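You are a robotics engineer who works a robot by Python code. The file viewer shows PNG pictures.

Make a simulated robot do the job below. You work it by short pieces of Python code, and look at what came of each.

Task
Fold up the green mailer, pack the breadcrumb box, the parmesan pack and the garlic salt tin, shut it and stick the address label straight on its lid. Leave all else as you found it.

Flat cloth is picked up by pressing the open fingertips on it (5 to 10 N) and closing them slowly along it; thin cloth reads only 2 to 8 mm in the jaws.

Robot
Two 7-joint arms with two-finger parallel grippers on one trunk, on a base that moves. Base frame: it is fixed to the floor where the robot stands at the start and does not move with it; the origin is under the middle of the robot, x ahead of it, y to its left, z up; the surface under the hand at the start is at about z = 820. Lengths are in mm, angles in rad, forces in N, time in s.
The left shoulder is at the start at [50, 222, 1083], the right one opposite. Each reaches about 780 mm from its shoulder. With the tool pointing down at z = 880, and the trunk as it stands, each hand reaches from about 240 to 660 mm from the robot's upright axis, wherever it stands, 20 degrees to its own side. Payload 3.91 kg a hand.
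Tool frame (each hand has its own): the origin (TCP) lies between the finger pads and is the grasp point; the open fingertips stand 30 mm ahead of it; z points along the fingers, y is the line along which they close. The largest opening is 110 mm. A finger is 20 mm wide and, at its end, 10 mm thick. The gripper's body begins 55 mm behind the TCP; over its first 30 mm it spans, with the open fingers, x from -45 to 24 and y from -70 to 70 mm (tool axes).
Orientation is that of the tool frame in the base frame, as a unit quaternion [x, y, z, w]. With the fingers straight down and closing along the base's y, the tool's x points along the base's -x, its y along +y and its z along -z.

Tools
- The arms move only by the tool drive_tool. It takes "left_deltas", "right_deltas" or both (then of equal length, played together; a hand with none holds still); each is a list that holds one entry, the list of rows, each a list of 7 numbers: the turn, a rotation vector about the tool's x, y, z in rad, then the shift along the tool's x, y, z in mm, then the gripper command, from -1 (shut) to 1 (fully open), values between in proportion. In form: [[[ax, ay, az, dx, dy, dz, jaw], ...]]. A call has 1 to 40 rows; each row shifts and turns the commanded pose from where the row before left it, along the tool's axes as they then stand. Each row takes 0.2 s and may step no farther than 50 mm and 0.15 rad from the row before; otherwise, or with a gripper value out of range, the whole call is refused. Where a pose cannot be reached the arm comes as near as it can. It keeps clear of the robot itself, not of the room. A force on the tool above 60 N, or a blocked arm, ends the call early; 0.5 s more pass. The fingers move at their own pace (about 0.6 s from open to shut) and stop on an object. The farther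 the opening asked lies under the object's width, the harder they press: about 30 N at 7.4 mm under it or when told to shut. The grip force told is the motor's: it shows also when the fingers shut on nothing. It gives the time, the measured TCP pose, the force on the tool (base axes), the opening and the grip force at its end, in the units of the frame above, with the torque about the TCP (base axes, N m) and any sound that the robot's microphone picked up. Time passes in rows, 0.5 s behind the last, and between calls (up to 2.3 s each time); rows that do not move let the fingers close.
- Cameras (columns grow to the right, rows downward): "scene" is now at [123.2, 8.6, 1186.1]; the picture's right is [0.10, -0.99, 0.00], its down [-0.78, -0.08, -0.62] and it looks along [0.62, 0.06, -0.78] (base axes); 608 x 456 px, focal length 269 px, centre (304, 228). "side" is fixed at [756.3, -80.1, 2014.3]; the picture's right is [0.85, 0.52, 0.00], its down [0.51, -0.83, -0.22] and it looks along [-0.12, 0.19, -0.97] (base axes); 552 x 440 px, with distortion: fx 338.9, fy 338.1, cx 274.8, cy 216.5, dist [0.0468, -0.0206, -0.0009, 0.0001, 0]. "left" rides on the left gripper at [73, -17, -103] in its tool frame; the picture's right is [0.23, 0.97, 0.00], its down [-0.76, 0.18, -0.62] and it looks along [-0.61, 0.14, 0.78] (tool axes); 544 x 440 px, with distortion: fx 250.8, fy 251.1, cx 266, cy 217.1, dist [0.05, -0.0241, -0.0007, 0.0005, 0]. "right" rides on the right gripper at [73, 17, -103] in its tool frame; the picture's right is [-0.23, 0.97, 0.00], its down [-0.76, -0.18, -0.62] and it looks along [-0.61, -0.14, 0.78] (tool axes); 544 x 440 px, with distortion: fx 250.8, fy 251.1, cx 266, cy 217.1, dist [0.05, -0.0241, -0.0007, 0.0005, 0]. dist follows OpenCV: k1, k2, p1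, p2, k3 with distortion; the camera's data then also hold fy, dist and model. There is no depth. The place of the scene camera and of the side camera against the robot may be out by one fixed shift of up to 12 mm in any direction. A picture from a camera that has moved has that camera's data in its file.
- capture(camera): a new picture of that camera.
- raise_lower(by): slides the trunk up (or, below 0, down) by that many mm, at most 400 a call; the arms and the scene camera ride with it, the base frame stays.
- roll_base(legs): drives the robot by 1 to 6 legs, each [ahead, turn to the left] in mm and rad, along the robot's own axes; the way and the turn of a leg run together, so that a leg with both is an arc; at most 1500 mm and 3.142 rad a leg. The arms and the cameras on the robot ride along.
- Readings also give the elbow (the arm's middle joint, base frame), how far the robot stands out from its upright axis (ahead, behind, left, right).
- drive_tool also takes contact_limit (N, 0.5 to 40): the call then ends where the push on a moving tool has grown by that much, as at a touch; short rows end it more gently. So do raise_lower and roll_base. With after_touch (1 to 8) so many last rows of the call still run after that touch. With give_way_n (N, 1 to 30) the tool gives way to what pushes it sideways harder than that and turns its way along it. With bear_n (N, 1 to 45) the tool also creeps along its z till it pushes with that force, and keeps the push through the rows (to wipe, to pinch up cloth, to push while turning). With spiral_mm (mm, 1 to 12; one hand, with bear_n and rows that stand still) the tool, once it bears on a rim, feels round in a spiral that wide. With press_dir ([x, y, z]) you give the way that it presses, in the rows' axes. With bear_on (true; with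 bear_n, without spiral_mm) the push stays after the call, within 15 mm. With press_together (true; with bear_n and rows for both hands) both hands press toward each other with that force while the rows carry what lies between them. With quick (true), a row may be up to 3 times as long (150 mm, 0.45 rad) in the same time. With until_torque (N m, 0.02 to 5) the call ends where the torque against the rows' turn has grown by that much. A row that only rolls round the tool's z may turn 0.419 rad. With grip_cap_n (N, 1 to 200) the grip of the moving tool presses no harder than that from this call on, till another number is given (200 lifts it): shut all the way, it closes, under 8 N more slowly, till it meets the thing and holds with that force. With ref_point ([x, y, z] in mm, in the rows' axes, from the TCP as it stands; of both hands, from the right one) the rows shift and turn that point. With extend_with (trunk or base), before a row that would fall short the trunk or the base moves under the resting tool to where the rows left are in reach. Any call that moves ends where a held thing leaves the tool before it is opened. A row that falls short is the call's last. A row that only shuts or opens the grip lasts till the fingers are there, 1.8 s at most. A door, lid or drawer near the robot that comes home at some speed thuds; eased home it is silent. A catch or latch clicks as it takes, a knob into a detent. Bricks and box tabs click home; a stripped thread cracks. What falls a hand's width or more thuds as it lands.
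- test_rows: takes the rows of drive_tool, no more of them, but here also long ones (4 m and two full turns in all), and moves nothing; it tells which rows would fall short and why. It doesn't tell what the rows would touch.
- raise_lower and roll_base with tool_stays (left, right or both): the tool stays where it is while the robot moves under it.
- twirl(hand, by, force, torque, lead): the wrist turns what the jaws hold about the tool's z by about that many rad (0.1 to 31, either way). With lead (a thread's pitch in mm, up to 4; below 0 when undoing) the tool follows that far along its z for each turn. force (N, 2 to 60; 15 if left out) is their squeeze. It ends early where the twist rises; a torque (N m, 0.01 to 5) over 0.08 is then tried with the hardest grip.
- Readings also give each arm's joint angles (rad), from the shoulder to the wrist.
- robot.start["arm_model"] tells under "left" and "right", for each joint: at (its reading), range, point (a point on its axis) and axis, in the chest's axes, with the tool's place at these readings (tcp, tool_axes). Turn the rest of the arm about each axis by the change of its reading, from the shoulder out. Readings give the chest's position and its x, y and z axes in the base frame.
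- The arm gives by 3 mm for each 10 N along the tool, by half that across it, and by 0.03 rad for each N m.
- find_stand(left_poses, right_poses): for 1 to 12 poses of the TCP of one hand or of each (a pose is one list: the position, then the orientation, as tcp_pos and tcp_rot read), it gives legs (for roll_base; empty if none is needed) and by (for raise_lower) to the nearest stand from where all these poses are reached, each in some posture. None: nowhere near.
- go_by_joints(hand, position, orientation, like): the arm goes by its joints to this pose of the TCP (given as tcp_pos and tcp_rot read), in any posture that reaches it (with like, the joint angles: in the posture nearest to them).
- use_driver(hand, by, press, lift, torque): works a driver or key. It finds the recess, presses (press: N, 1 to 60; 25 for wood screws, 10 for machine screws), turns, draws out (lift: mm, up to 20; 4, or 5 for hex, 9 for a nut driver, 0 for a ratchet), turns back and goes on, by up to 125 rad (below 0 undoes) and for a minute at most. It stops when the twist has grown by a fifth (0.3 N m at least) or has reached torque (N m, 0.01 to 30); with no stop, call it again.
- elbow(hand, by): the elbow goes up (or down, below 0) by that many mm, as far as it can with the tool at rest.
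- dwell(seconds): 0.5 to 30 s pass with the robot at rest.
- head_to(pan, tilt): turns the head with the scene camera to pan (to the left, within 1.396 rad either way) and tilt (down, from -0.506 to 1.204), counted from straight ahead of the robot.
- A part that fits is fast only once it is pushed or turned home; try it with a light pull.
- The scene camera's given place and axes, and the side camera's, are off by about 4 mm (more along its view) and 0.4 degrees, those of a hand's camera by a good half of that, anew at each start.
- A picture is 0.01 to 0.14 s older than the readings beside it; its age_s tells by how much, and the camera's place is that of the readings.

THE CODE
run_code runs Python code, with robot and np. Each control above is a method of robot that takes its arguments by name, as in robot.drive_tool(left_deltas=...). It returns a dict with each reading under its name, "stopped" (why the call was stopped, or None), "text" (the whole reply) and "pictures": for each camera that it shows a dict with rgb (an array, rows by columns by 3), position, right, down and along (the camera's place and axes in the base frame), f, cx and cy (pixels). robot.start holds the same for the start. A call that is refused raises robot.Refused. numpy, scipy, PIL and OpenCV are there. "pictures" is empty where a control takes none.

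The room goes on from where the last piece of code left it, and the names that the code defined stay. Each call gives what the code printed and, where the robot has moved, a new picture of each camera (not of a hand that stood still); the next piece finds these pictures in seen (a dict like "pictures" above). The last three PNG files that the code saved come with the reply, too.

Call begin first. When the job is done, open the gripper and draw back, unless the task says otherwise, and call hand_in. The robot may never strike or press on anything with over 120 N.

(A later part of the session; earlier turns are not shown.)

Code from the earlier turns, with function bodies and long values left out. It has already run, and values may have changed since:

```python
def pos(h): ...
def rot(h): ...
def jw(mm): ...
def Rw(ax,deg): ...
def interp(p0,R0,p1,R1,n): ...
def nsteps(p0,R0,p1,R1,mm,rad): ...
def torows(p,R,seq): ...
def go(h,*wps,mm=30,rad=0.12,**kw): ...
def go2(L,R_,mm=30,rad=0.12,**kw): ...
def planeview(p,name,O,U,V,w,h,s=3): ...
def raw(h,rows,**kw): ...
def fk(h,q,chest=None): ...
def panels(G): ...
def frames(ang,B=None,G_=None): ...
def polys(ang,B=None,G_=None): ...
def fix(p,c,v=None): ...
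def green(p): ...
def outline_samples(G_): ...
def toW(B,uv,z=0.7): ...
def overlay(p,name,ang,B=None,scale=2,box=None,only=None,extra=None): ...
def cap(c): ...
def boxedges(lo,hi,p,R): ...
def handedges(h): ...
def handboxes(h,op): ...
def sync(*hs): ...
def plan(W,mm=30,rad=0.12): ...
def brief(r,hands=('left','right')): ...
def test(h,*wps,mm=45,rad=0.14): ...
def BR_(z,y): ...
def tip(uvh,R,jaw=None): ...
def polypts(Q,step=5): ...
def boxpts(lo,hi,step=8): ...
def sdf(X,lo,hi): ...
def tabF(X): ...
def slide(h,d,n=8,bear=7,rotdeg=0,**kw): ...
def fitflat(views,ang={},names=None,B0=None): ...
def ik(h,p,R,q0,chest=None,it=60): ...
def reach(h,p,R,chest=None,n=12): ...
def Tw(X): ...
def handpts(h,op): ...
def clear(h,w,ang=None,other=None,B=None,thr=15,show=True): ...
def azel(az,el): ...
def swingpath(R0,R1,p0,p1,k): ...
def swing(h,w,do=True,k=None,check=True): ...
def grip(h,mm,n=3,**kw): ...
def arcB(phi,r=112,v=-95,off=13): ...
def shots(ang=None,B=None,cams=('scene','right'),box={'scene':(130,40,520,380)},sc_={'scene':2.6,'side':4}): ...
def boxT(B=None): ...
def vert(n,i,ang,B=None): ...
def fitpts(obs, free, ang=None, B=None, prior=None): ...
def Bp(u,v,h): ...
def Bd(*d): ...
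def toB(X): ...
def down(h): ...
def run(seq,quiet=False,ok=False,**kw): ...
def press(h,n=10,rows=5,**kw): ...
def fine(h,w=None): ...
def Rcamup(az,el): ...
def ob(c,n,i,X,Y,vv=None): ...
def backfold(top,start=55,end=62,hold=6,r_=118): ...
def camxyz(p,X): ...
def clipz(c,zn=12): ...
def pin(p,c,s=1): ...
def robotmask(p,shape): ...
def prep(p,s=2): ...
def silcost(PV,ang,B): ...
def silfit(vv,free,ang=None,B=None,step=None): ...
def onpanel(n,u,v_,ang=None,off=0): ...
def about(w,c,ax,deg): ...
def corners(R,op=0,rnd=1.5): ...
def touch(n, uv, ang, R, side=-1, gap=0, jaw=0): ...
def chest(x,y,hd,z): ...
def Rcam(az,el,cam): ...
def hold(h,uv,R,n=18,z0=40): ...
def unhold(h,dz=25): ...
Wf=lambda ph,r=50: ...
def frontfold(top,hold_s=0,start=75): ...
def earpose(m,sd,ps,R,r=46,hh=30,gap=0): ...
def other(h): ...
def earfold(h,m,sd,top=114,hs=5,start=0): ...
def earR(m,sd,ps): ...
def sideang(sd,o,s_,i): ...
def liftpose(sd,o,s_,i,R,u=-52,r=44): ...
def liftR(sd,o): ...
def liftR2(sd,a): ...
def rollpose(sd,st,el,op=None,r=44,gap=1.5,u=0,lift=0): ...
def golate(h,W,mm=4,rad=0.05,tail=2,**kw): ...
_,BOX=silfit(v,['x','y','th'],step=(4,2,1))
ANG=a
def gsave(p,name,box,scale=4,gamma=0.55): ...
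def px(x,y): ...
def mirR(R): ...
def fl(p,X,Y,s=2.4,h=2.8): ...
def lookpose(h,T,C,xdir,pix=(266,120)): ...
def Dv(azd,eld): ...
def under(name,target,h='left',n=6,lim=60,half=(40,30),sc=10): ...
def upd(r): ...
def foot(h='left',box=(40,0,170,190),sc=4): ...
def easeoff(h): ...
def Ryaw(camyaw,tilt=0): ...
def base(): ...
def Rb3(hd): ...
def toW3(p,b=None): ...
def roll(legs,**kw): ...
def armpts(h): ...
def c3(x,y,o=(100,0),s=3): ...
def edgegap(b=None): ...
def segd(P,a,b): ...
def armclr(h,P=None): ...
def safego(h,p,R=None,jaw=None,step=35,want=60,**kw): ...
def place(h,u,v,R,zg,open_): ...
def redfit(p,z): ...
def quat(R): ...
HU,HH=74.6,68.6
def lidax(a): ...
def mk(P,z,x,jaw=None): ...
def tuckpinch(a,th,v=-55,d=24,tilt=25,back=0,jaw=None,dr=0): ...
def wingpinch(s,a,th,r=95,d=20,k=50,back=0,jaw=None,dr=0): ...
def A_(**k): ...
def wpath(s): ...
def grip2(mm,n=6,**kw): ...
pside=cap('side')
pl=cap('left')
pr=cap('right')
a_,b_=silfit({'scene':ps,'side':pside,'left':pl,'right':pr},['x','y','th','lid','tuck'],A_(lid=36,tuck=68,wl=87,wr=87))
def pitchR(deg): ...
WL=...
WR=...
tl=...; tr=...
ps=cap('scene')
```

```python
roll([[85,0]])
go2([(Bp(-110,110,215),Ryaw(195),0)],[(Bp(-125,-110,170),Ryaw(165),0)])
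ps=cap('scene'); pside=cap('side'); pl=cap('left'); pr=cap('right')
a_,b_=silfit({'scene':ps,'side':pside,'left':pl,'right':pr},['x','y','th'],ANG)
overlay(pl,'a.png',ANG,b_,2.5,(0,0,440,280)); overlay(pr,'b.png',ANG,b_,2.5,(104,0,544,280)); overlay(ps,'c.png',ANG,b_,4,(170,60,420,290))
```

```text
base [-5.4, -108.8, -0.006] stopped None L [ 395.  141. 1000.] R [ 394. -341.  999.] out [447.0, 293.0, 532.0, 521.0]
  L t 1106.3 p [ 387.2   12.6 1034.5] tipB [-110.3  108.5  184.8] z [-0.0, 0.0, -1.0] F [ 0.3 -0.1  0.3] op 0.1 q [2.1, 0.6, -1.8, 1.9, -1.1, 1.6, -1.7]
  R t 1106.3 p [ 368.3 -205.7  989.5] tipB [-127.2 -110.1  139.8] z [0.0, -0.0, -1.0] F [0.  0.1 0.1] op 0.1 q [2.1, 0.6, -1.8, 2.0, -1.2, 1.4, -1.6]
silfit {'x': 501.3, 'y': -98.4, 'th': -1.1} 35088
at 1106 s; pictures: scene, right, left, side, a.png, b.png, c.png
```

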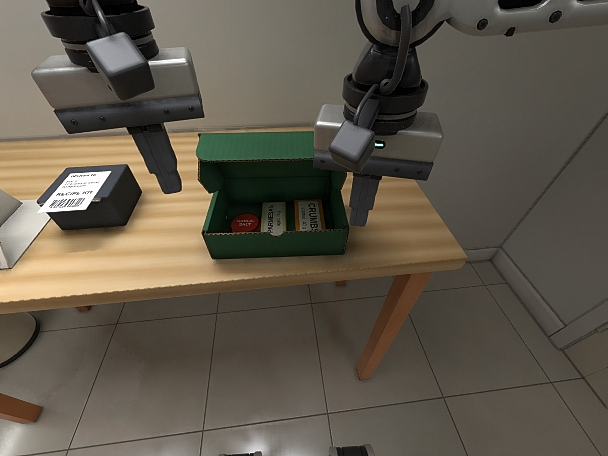

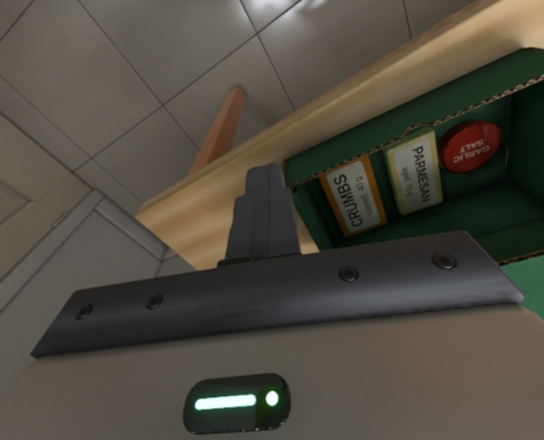

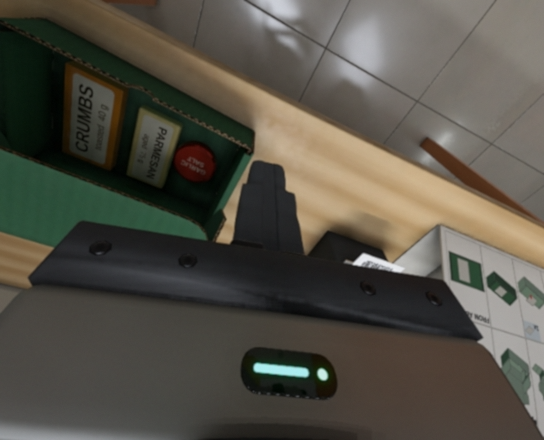

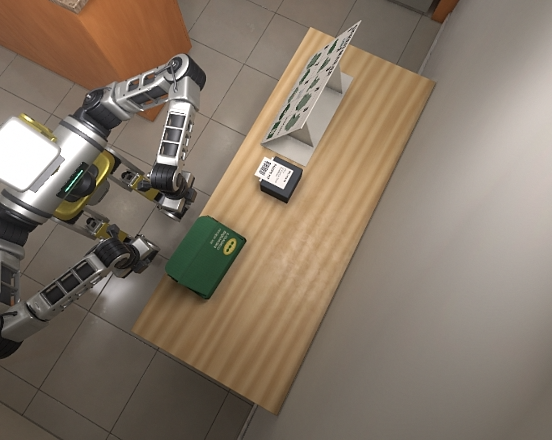

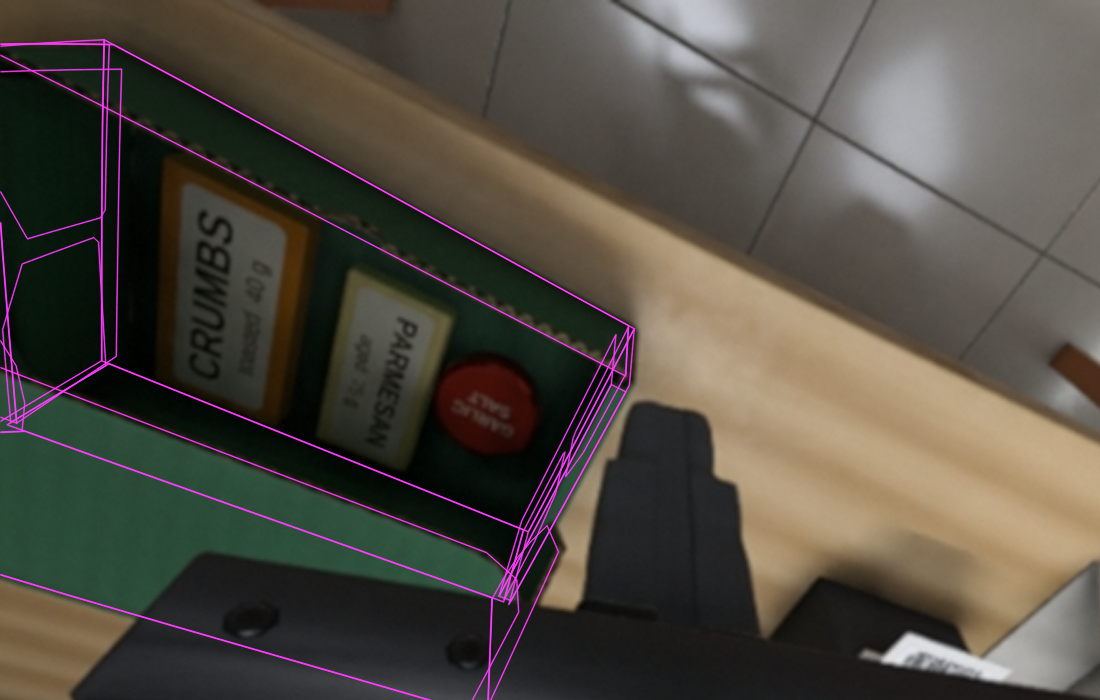

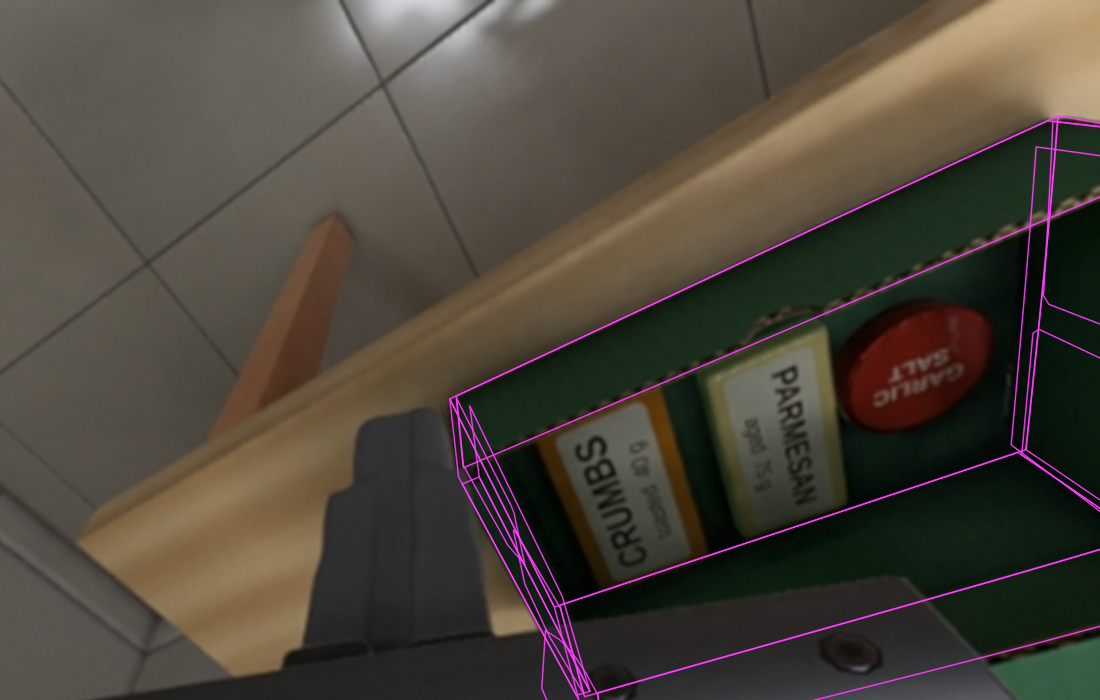

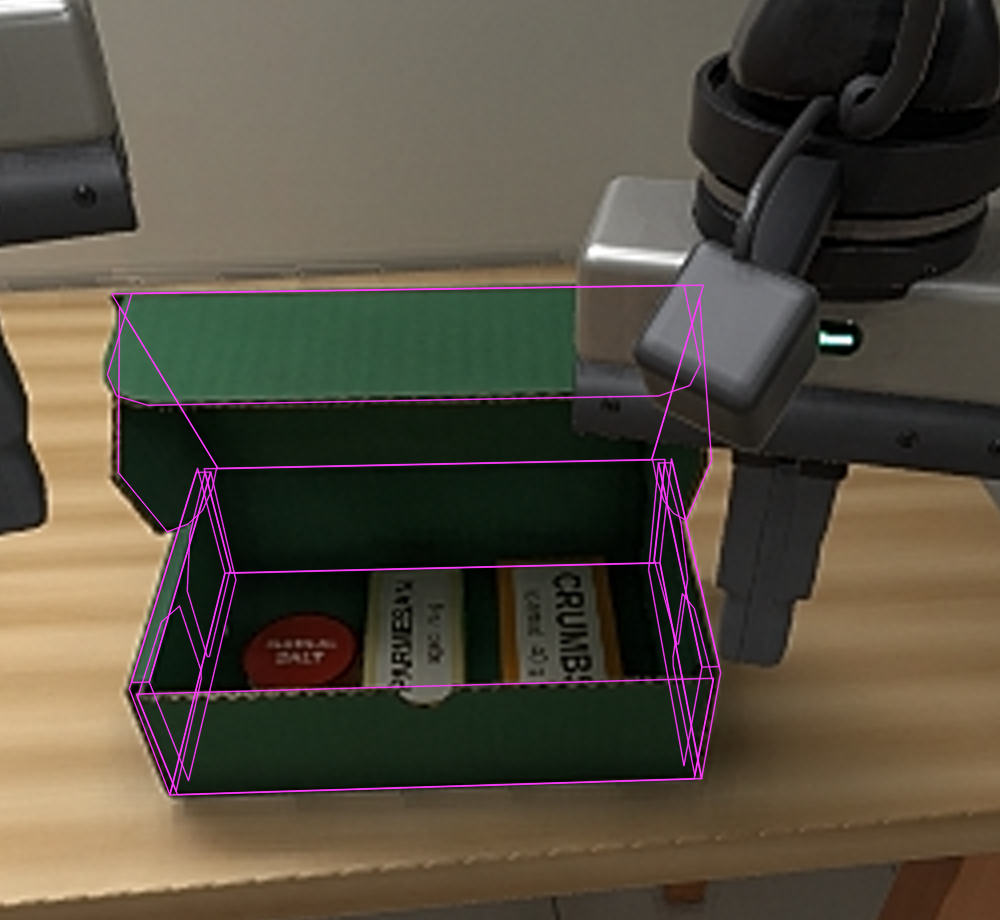

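```python
BOX.update(b_); ANG['F']=86.5
Rvb=Ryaw(180+BOX['th'])
def ridge(a,du=2,dh=0,v=60):
    er,en=lidax(a); P=np.array([HU,v,HH])+146.2*er
    return tip((P[0]+du,v,P[2]+1.8+dh),Rvb,0)
go('right',(Bp(-170,-90,150),None,None),quiet=True)
go('left',(Bp(-90,90,255),None,None),ridge(30,dh=18)); fine('left')
r=go('left',ridge(30,dh=-6),mm=3,contact_limit=1.5,ok=True)
r=go('left',*[ridge(a) for a in np.linspace(34,46,4)],mm=6,contact_limit=8,ok=True)
print(r['stopped'])
ps=cap('scene'); overlay(ps,'a.png',A_(lid=46),BOX,4,(170,60,420,290))
gsave(cap('right'),'b.png',(104,0,544,280),2.5,0.55)
```

```text
off target right [-3.2 -1.3  1.7] deg 0.3
  L t 1109.0 p [ 500.8  -40.  1062.3] tipB [ -1.7  58.4 212.6] z [-0.0, 0.0, -1.0] F [0.2 0.5 0.2] op 0.1 q [2.0, 0.3, -1.7, 1.2, -1.2, 1.7, -2.2]
   off target left [-4.  -1.5 -1.8] deg 0.2
   off target left [-2.9  0.8 -0.8] deg 0.2
  L t 1110.3 p [ 505.3  -40.9 1064. ] tipB [  2.9  57.4 214.3] z [-0.0, -0.01, -1.0] F [0.5 0.1 0.2] op 0.1 q [2.0, 0.3, -1.7, 1.2, -1.2, 1.7, -2.3]
STOPPED: stopped in row 8 (left hand): the force on the tool changed by as much as was asked; the commanded pose now lies on the row's line, as far along as the tool got
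  L t 1112.3 p [ 507.   -39.3 1046.2] tipB [  4.6  59.1 196.5] z [-0.0, -0.0, -1.0] F [ 0.   1.1 -0.5] op 0.1 q [2.0, 0.3, -1.8, 1.2, -1.2, 1.7, -2.3]
   off target left [ 2.2 -0.8  6.1] deg 0.3
  L t 1114.5 p [ 471.4  -38.1 1021. ] tipB [-31.   59.6 171.3] z [0.0, -0.0, -1.0] F [-0.7 -0.8  2.5] op 0.1 q [2.0, 0.4, -1.8, 1.4, -1.2, 1.6, -2.1]
None
at 1115 s; pictures: scene, right, left, side, a.png, b.png
```

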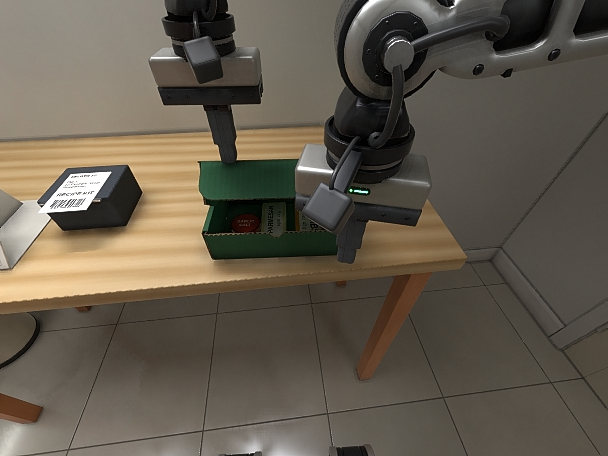

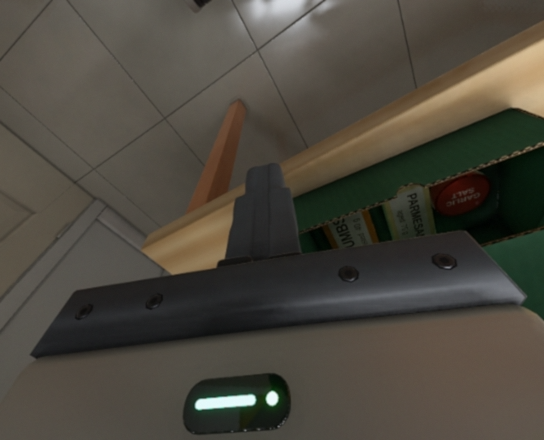

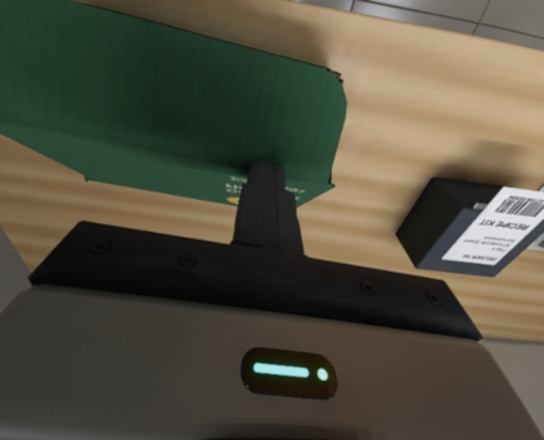

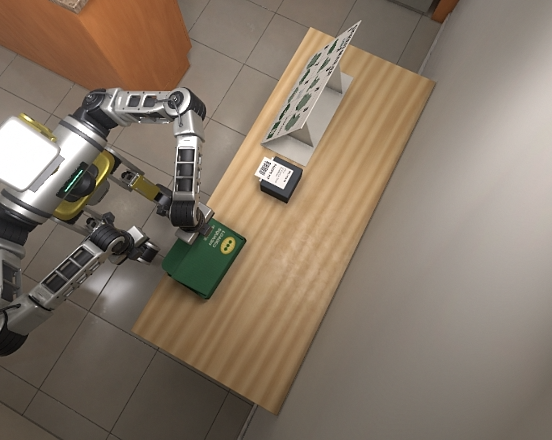

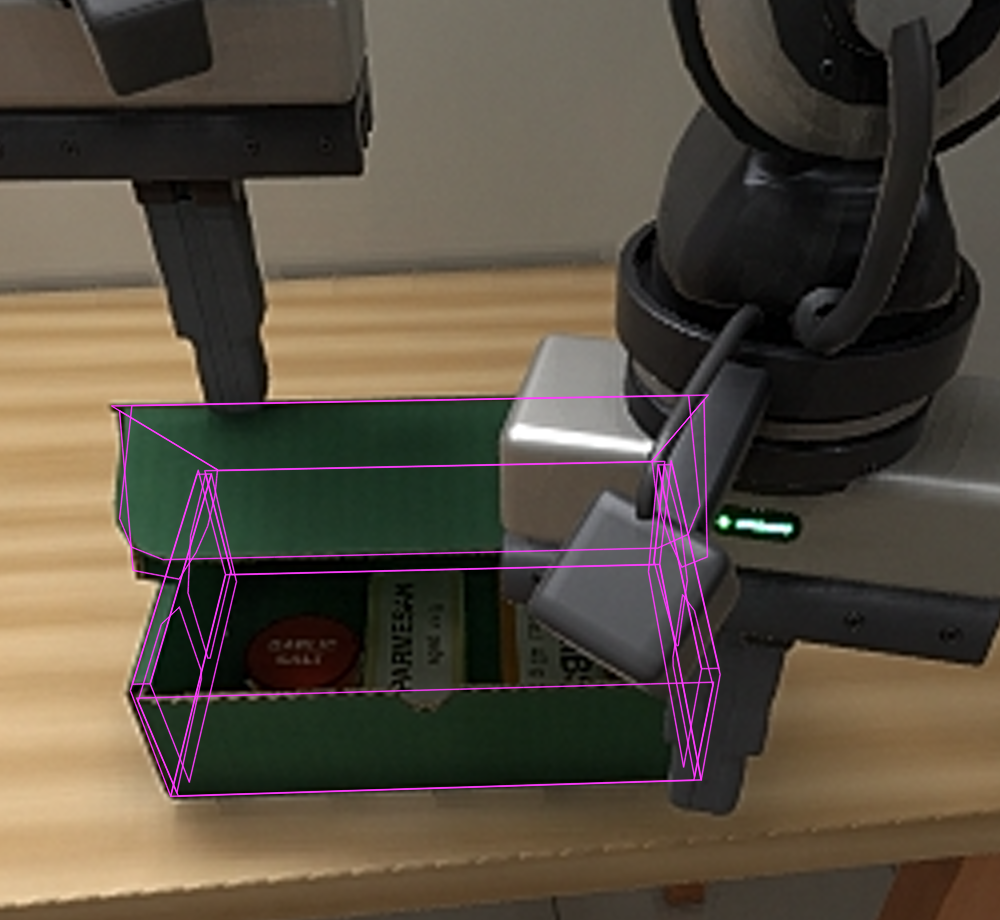

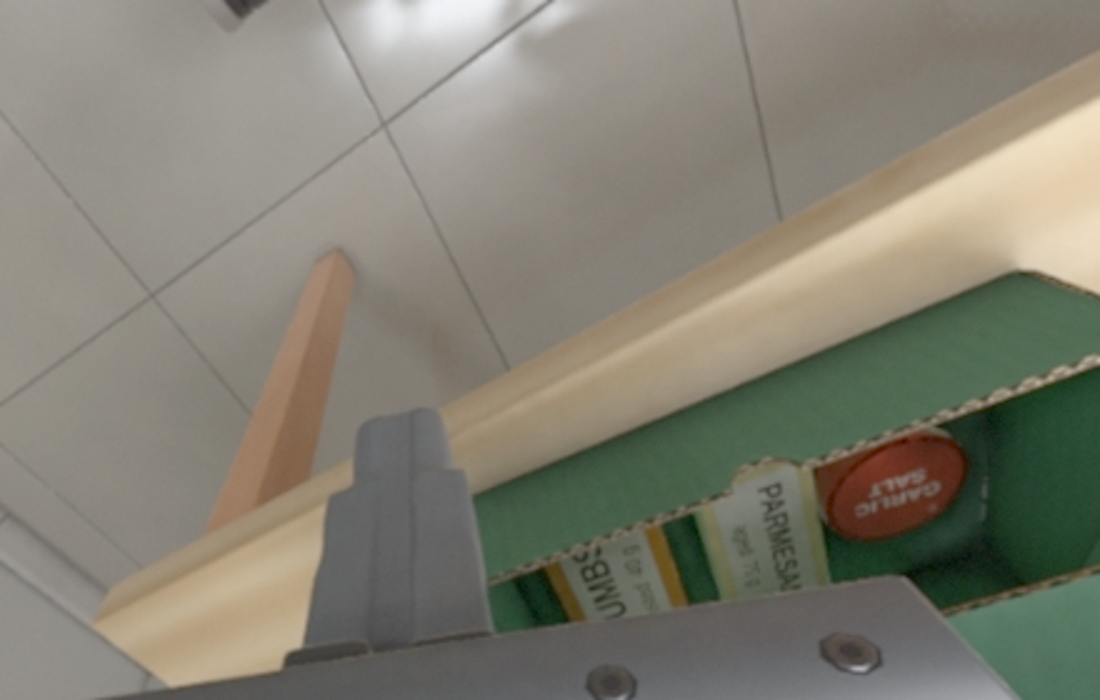

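```python
def lidpress(a,back=8,v=60,dh=0):
    "front edge of the vertical fingertips on the lid, back mm behind the ridge"
    er,en=lidax(a); P=np.array([HU,v,HH])+(146.2-back)*er-1.4*en
    return tip((P[0]+10-0.8,v,P[2]-0.4+dh),Rvb,0)
def tuckpush(a,th,d=52,v=-62,beta=12,gap=0):
    er,en=lidax(a); t=np.radians(th); td=np.cos(t)*er+np.sin(t)*en; no=np.sin(t)*er-np.cos(t)*en
    C=np.array([HU,v,HH])+146.2*er+d*td+(1.4+gap-0.8)*no
    b=np.radians(beta); z=np.array([np.sin(b),0,-np.cos(b)]); x=np.array([-np.cos(b),0,-np.sin(b)])
    return mk(C+10*x,z,x,0)
r=go('left',ridge(49,du=6),ridge(52,du=9),lidpress(55,2),lidpress(58,6),lidpress(60.5,8),mm=5,contact_limit=8,ok=True)
assert not r['stopped']
w=tuckpush(60.5,68,gap=14)
clear('right',w,A_(lid=60.5),other=other('right'),thr=40); clear('right',tuckpush(60.5,102),A_(lid=60.5,tuck=102),other=other('right'),thr=40)
go('right',(w[0]+Bd(-25,0,15),w[1],0),w); fine('right')
ps=cap('scene'); pl=cap('left'); pr=cap('right')
overlay(ps,'a.png',A_(lid=60.5),BOX,4,(170,60,420,290)); overlay(pl,'b.png',A_(lid=60.5),BOX,2.5,(0,0,440,280)); overlay(pr,'c.png',A_(lid=60.5),BOX,2.5,(104,0,544,280))
```

```text
L t 1116.9 p [465.3 -36.7 987.2] tipB [-37.2  60.9 137.5] z [-0.0, -0.0, -1.0] F [-2.2  0.9  3. ] op 0.1 q [1.9, 0.4, -1.8, 1.5, -1.2, 1.5, -2.1]
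   clr r [-112.7  -62.   116. ] tip/tuck:15 body/otherhand:31 joint/otherhand:35 fin/tuck:38
   clr r [-78.8 -62.   87.8] tip/tuck:1 fin/tuck:13 body/otherhand:15 tip/F:19 joint/otherhand:25 fin/lid:26 tip/lid:32 wrist/otherhand:33 fin/wr:40
  R t 1118.2 p [ 378.8 -159.4  965.8] tipB [-115.2  -63.4  116.7] z [0.2, -0.01, -0.98] F [ 0.3 -0.4  0.4] op 0.1 q [2.0, 0.4, -1.8, 2.0, -1.4, 1.3, -1.6]
   off target right [-2.4 -1.3  0.7] deg 0.2
   off target right [-2.5 -1.   0.7] deg 0.1
  R t 1119.2 p [ 382.1 -156.7  965.2] tipB [-111.9  -60.6  116.1] z [0.21, -0.01, -0.98] F [ 1.3 -0.4  0.1] op 0.1 q [2.0, 0.4, -1.8, 2.0, -1.4, 1.3, -1.6]
at 1119 s; pictures: scene, right, left, side, a.png, b.png, c.png
```

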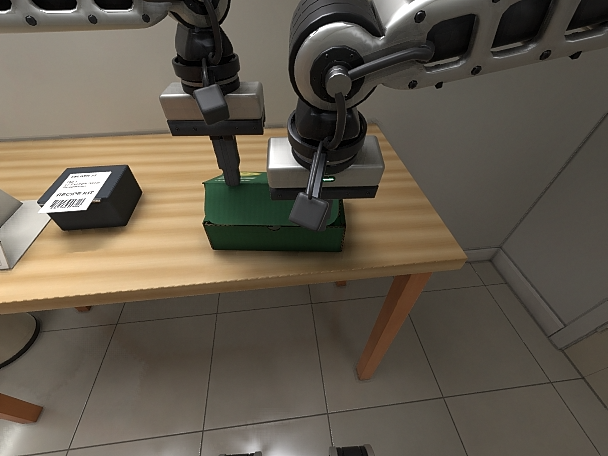

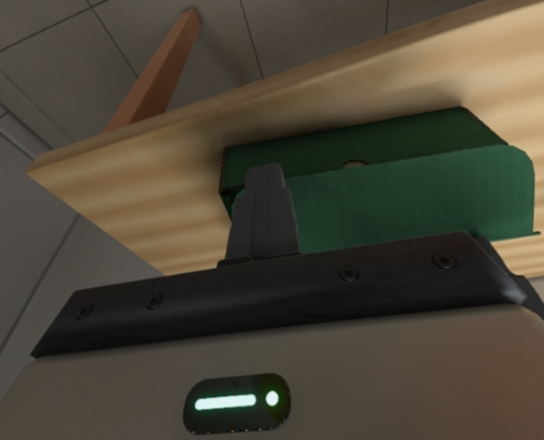

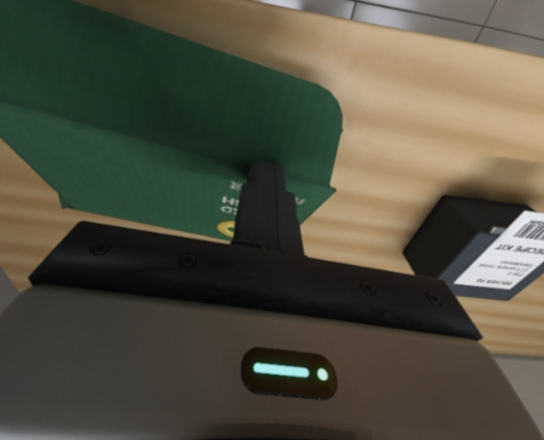

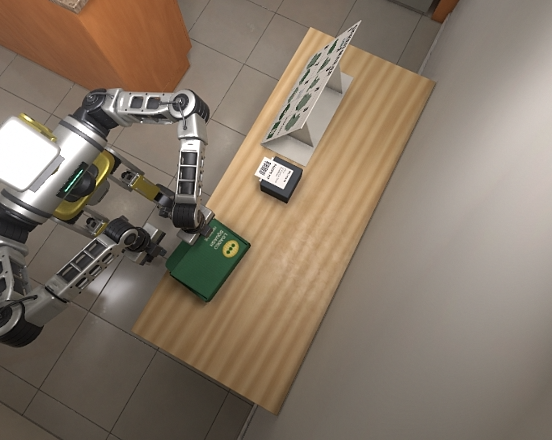

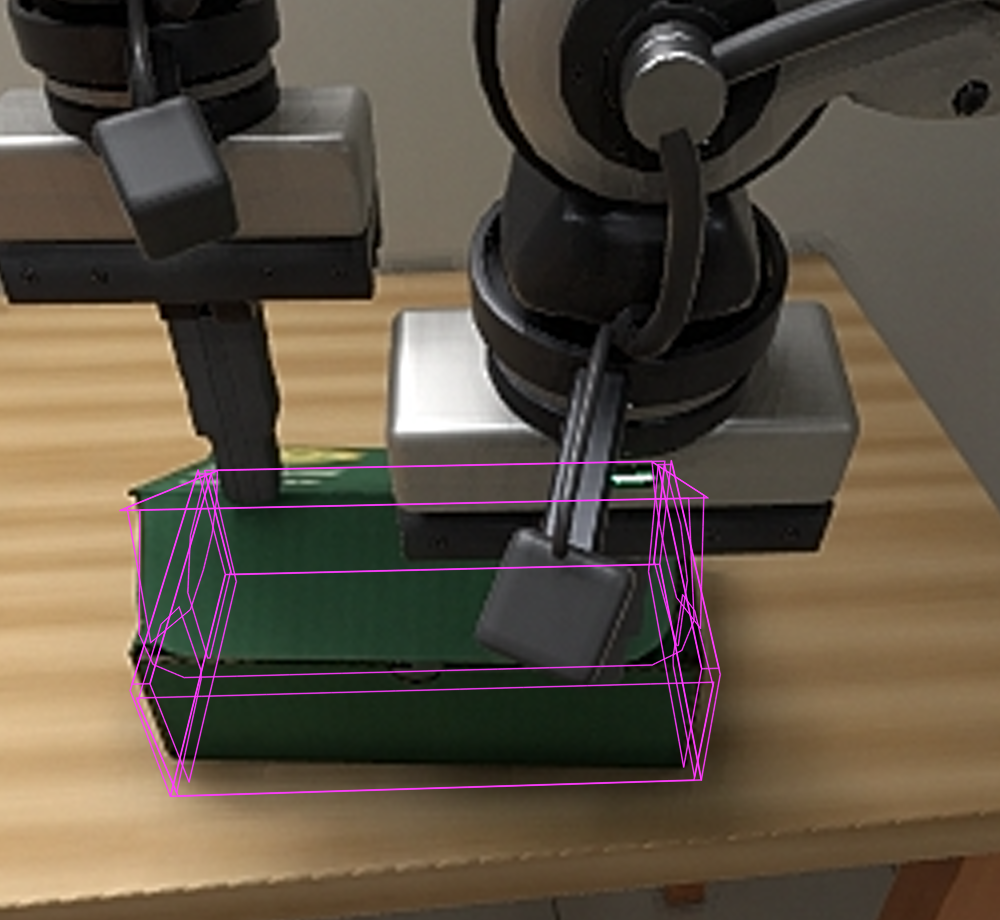

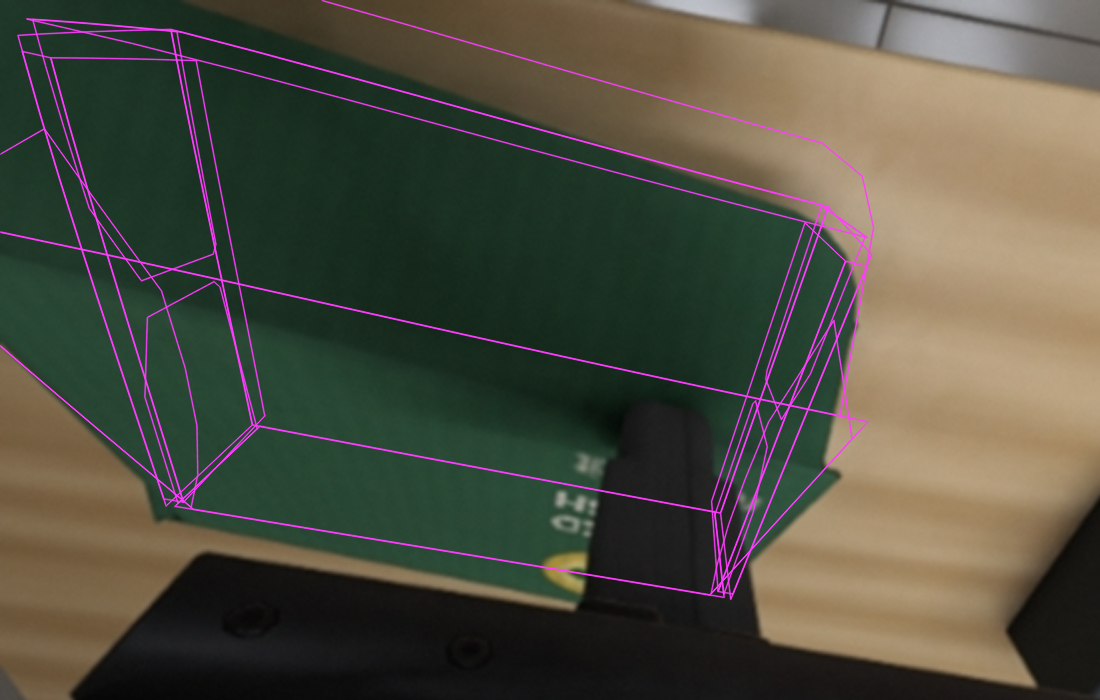

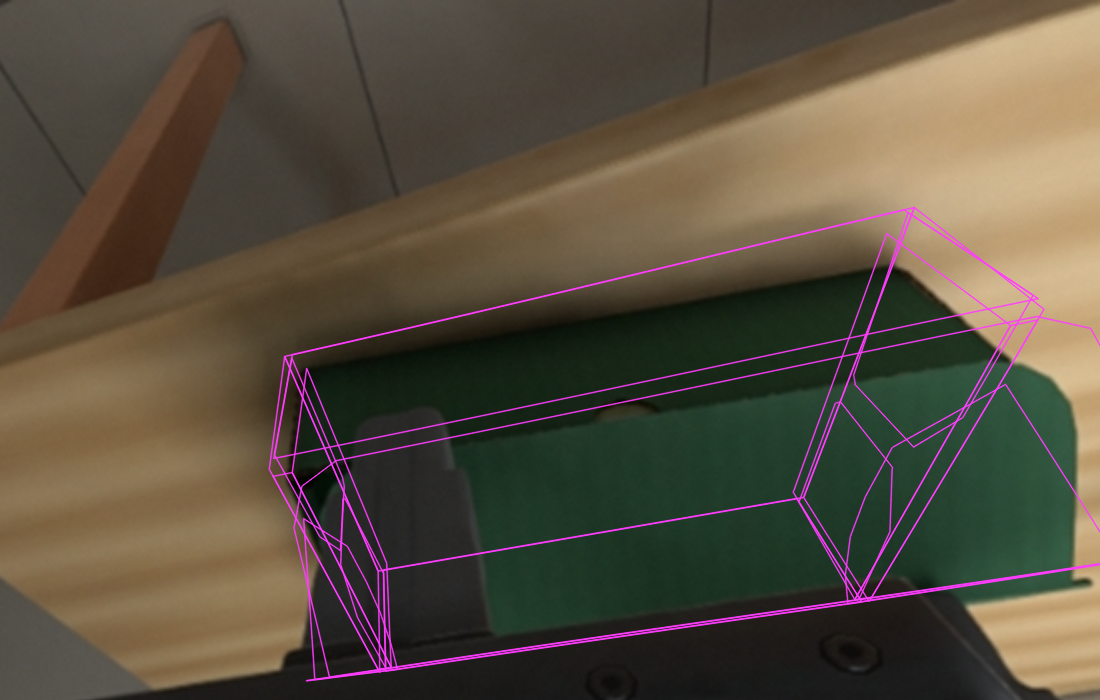

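```python
V={c:cap(c) for c in ('scene','side','left','right')}
B0=dict(BOX);B0.update(x=515,y=-100,th=-4)
a_,b_=silfit(V,['x','y','th','lid'],A_(lid=59),B0)
overlay(V['scene'],'a.png',a_,b_,scale=2.6,box=(130,40,520,380))
overlay(V['left'],'b.png',a_,b_,scale=2)
overlay(V['right'],'c.png',a_,b_,scale=2)
print(pos('left'),pos('right'))
```

```text
silfit {'x': 513.0, 'y': -100.0, 'th': -4.6, 'lid': 62.0} 12757
[466.9 -38.4 986.2] [ 382.1 -156.7  965.2]
at 1119 s; pictures: a.png, b.png, c.png
```

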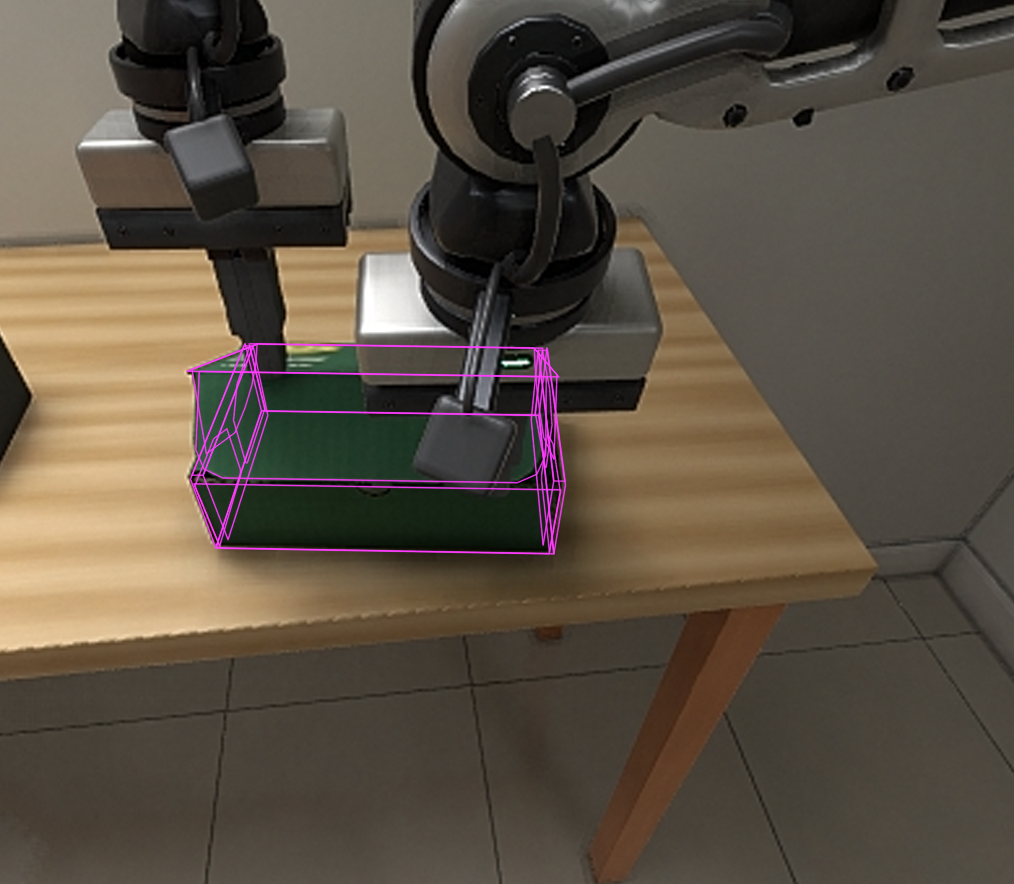

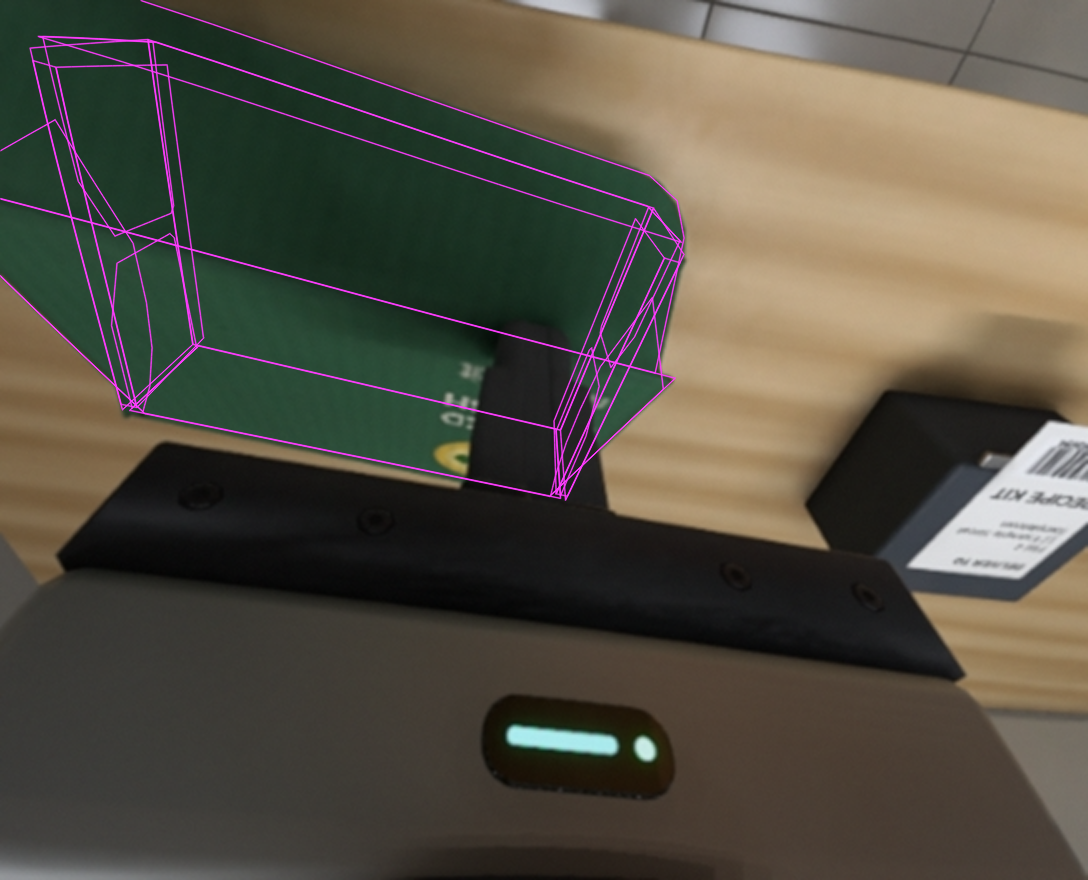

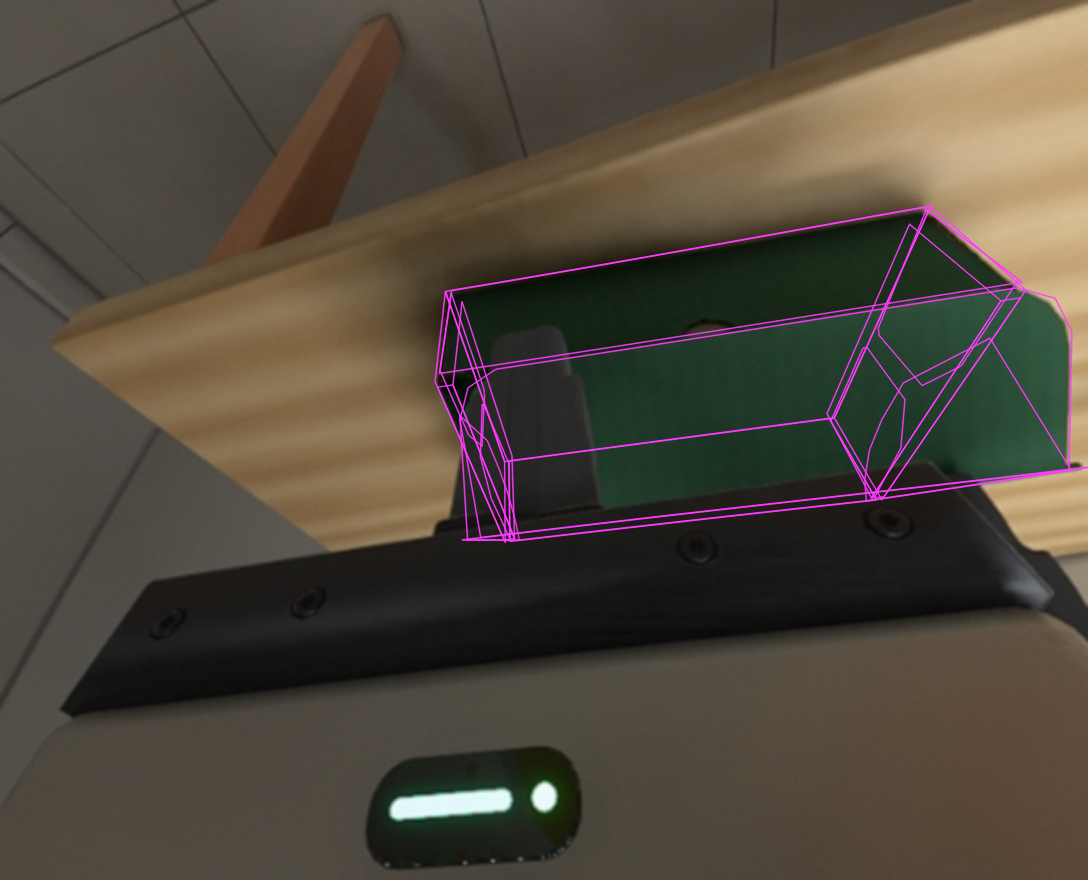

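```python
BOX.update(x=513.,y=-100.,th=-4.6); ANG['lid']=62; Rvb=Ryaw(180+BOX['th'])
print('left tip',toB(pos('left')+30*rot('left')[:,2]).round(1))
def tp2(a,th,d=52,gap=0,v=-60,beta=12):
    w=tuckpush(a,th,d=d,v=v,beta=beta,gap=gap); return (w[0],w[1],110)
w=tp2(62,68,gap=8); print(w[0],pos('right'))
t=test('right',w,tp2(62,85),tp2(62,104),tp2(69,101,d=45)); print(t['text'][:200])
sync('right')
go('right',(None,None,110),(None,None),(None,None),quiet=True)
go('right',w,(None,None),mm=10)
fine('right')
for th in (72,80,88):
    r=go('right',tp2(62,th),(None,None),(None,None),(None,None),mm=3,quiet=True)
    print(th,toB(pos('right')+30*rot('right')[:,2]).round(1),r['text'][:0],[ (k,np.round(r[k],1)) for k in r if 'force' in k and 'grip' not in k])
V={c:cap(c) for c in ('scene','side','left','right')}
overlay(V['scene'],'a.png',A_(tuck=88),scale=2.6,box=(130,40,520,380))
overlay(V['left'],'b.png',A_(tuck=88),scale=2)
overlay(V['right'],'c.png',A_(tuck=88),scale=2)
```

```text
left tip [-50.9  57.6 136.5]
[ 392.3 -150.5  955.8] [ 382.1 -156.7  965.2]
test right 4 : every row is in reach
every row is in reach
  R t 1121.5 p [ 391.6 -151.9  955.2] tipB [-110.5  -61.5  106.2] z [0.21, -0.02, -0.98] F [-0.7  0.2 -0.2] op 109.8 q [2.0, 0.4, -1.9, 2.0, -1.4, 1.3, -1.5]
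  R t 1122.6 p [ 392.6 -151.   957. ] tipB [-109.7  -60.3  107.9] z [0.21, -0.01, -0.98] F [ 0.7 -0.4  0.1] op 109.8 q [2.0, 0.4, -1.9, 1.9, -1.4, 1.3, -1.5]
72 [-102.5  -59.4   98.3]  [('left_wrist_force', array([0.3, 1.7, 0.4])), ('left_mean force', array([ 0.1, -0. ,  0.5])), ('left_finger_force', np.float64(23.5)), ('right_wrist_force', array([-0.2,  0.2,  1. ])), ('right_mean force', array([-0.5, -0.1,  0.4])), ('right_finger_force', np.float64(0.2))]
80 [-97.  -60.4  92.6]  [('left_wrist_force', array([ 0.1,  0. , -0.5])), ('left_mean force', array([-0.2, -0. ,  0.3])), ('left_finger_force', np.float64(23.2)), ('right_wrist_force', array([-0.7, -0.4,  1.9])), ('right_mean force', array([-1.4, -0.7,  1.2])), ('right_finger_force', np.float64(0.0))]
88 [-91.9 -58.9  90.1]  [('left_wrist_force', array([-0.5, -0.1,  0. ])), ('left_mean force', array([ 0. , -0.2,  0.2])), ('left_finger_force', np.float64(23.2)), ('right_wrist_force', array([-1.4,  0.2,  1.3])), ('right_mean force', array([-1.1, -0.3,  1.4])), ('right_finger_force', np.float64(0.0))]
at 1127 s; pictures: scene, right, side, a.png, b.png, c.png
```

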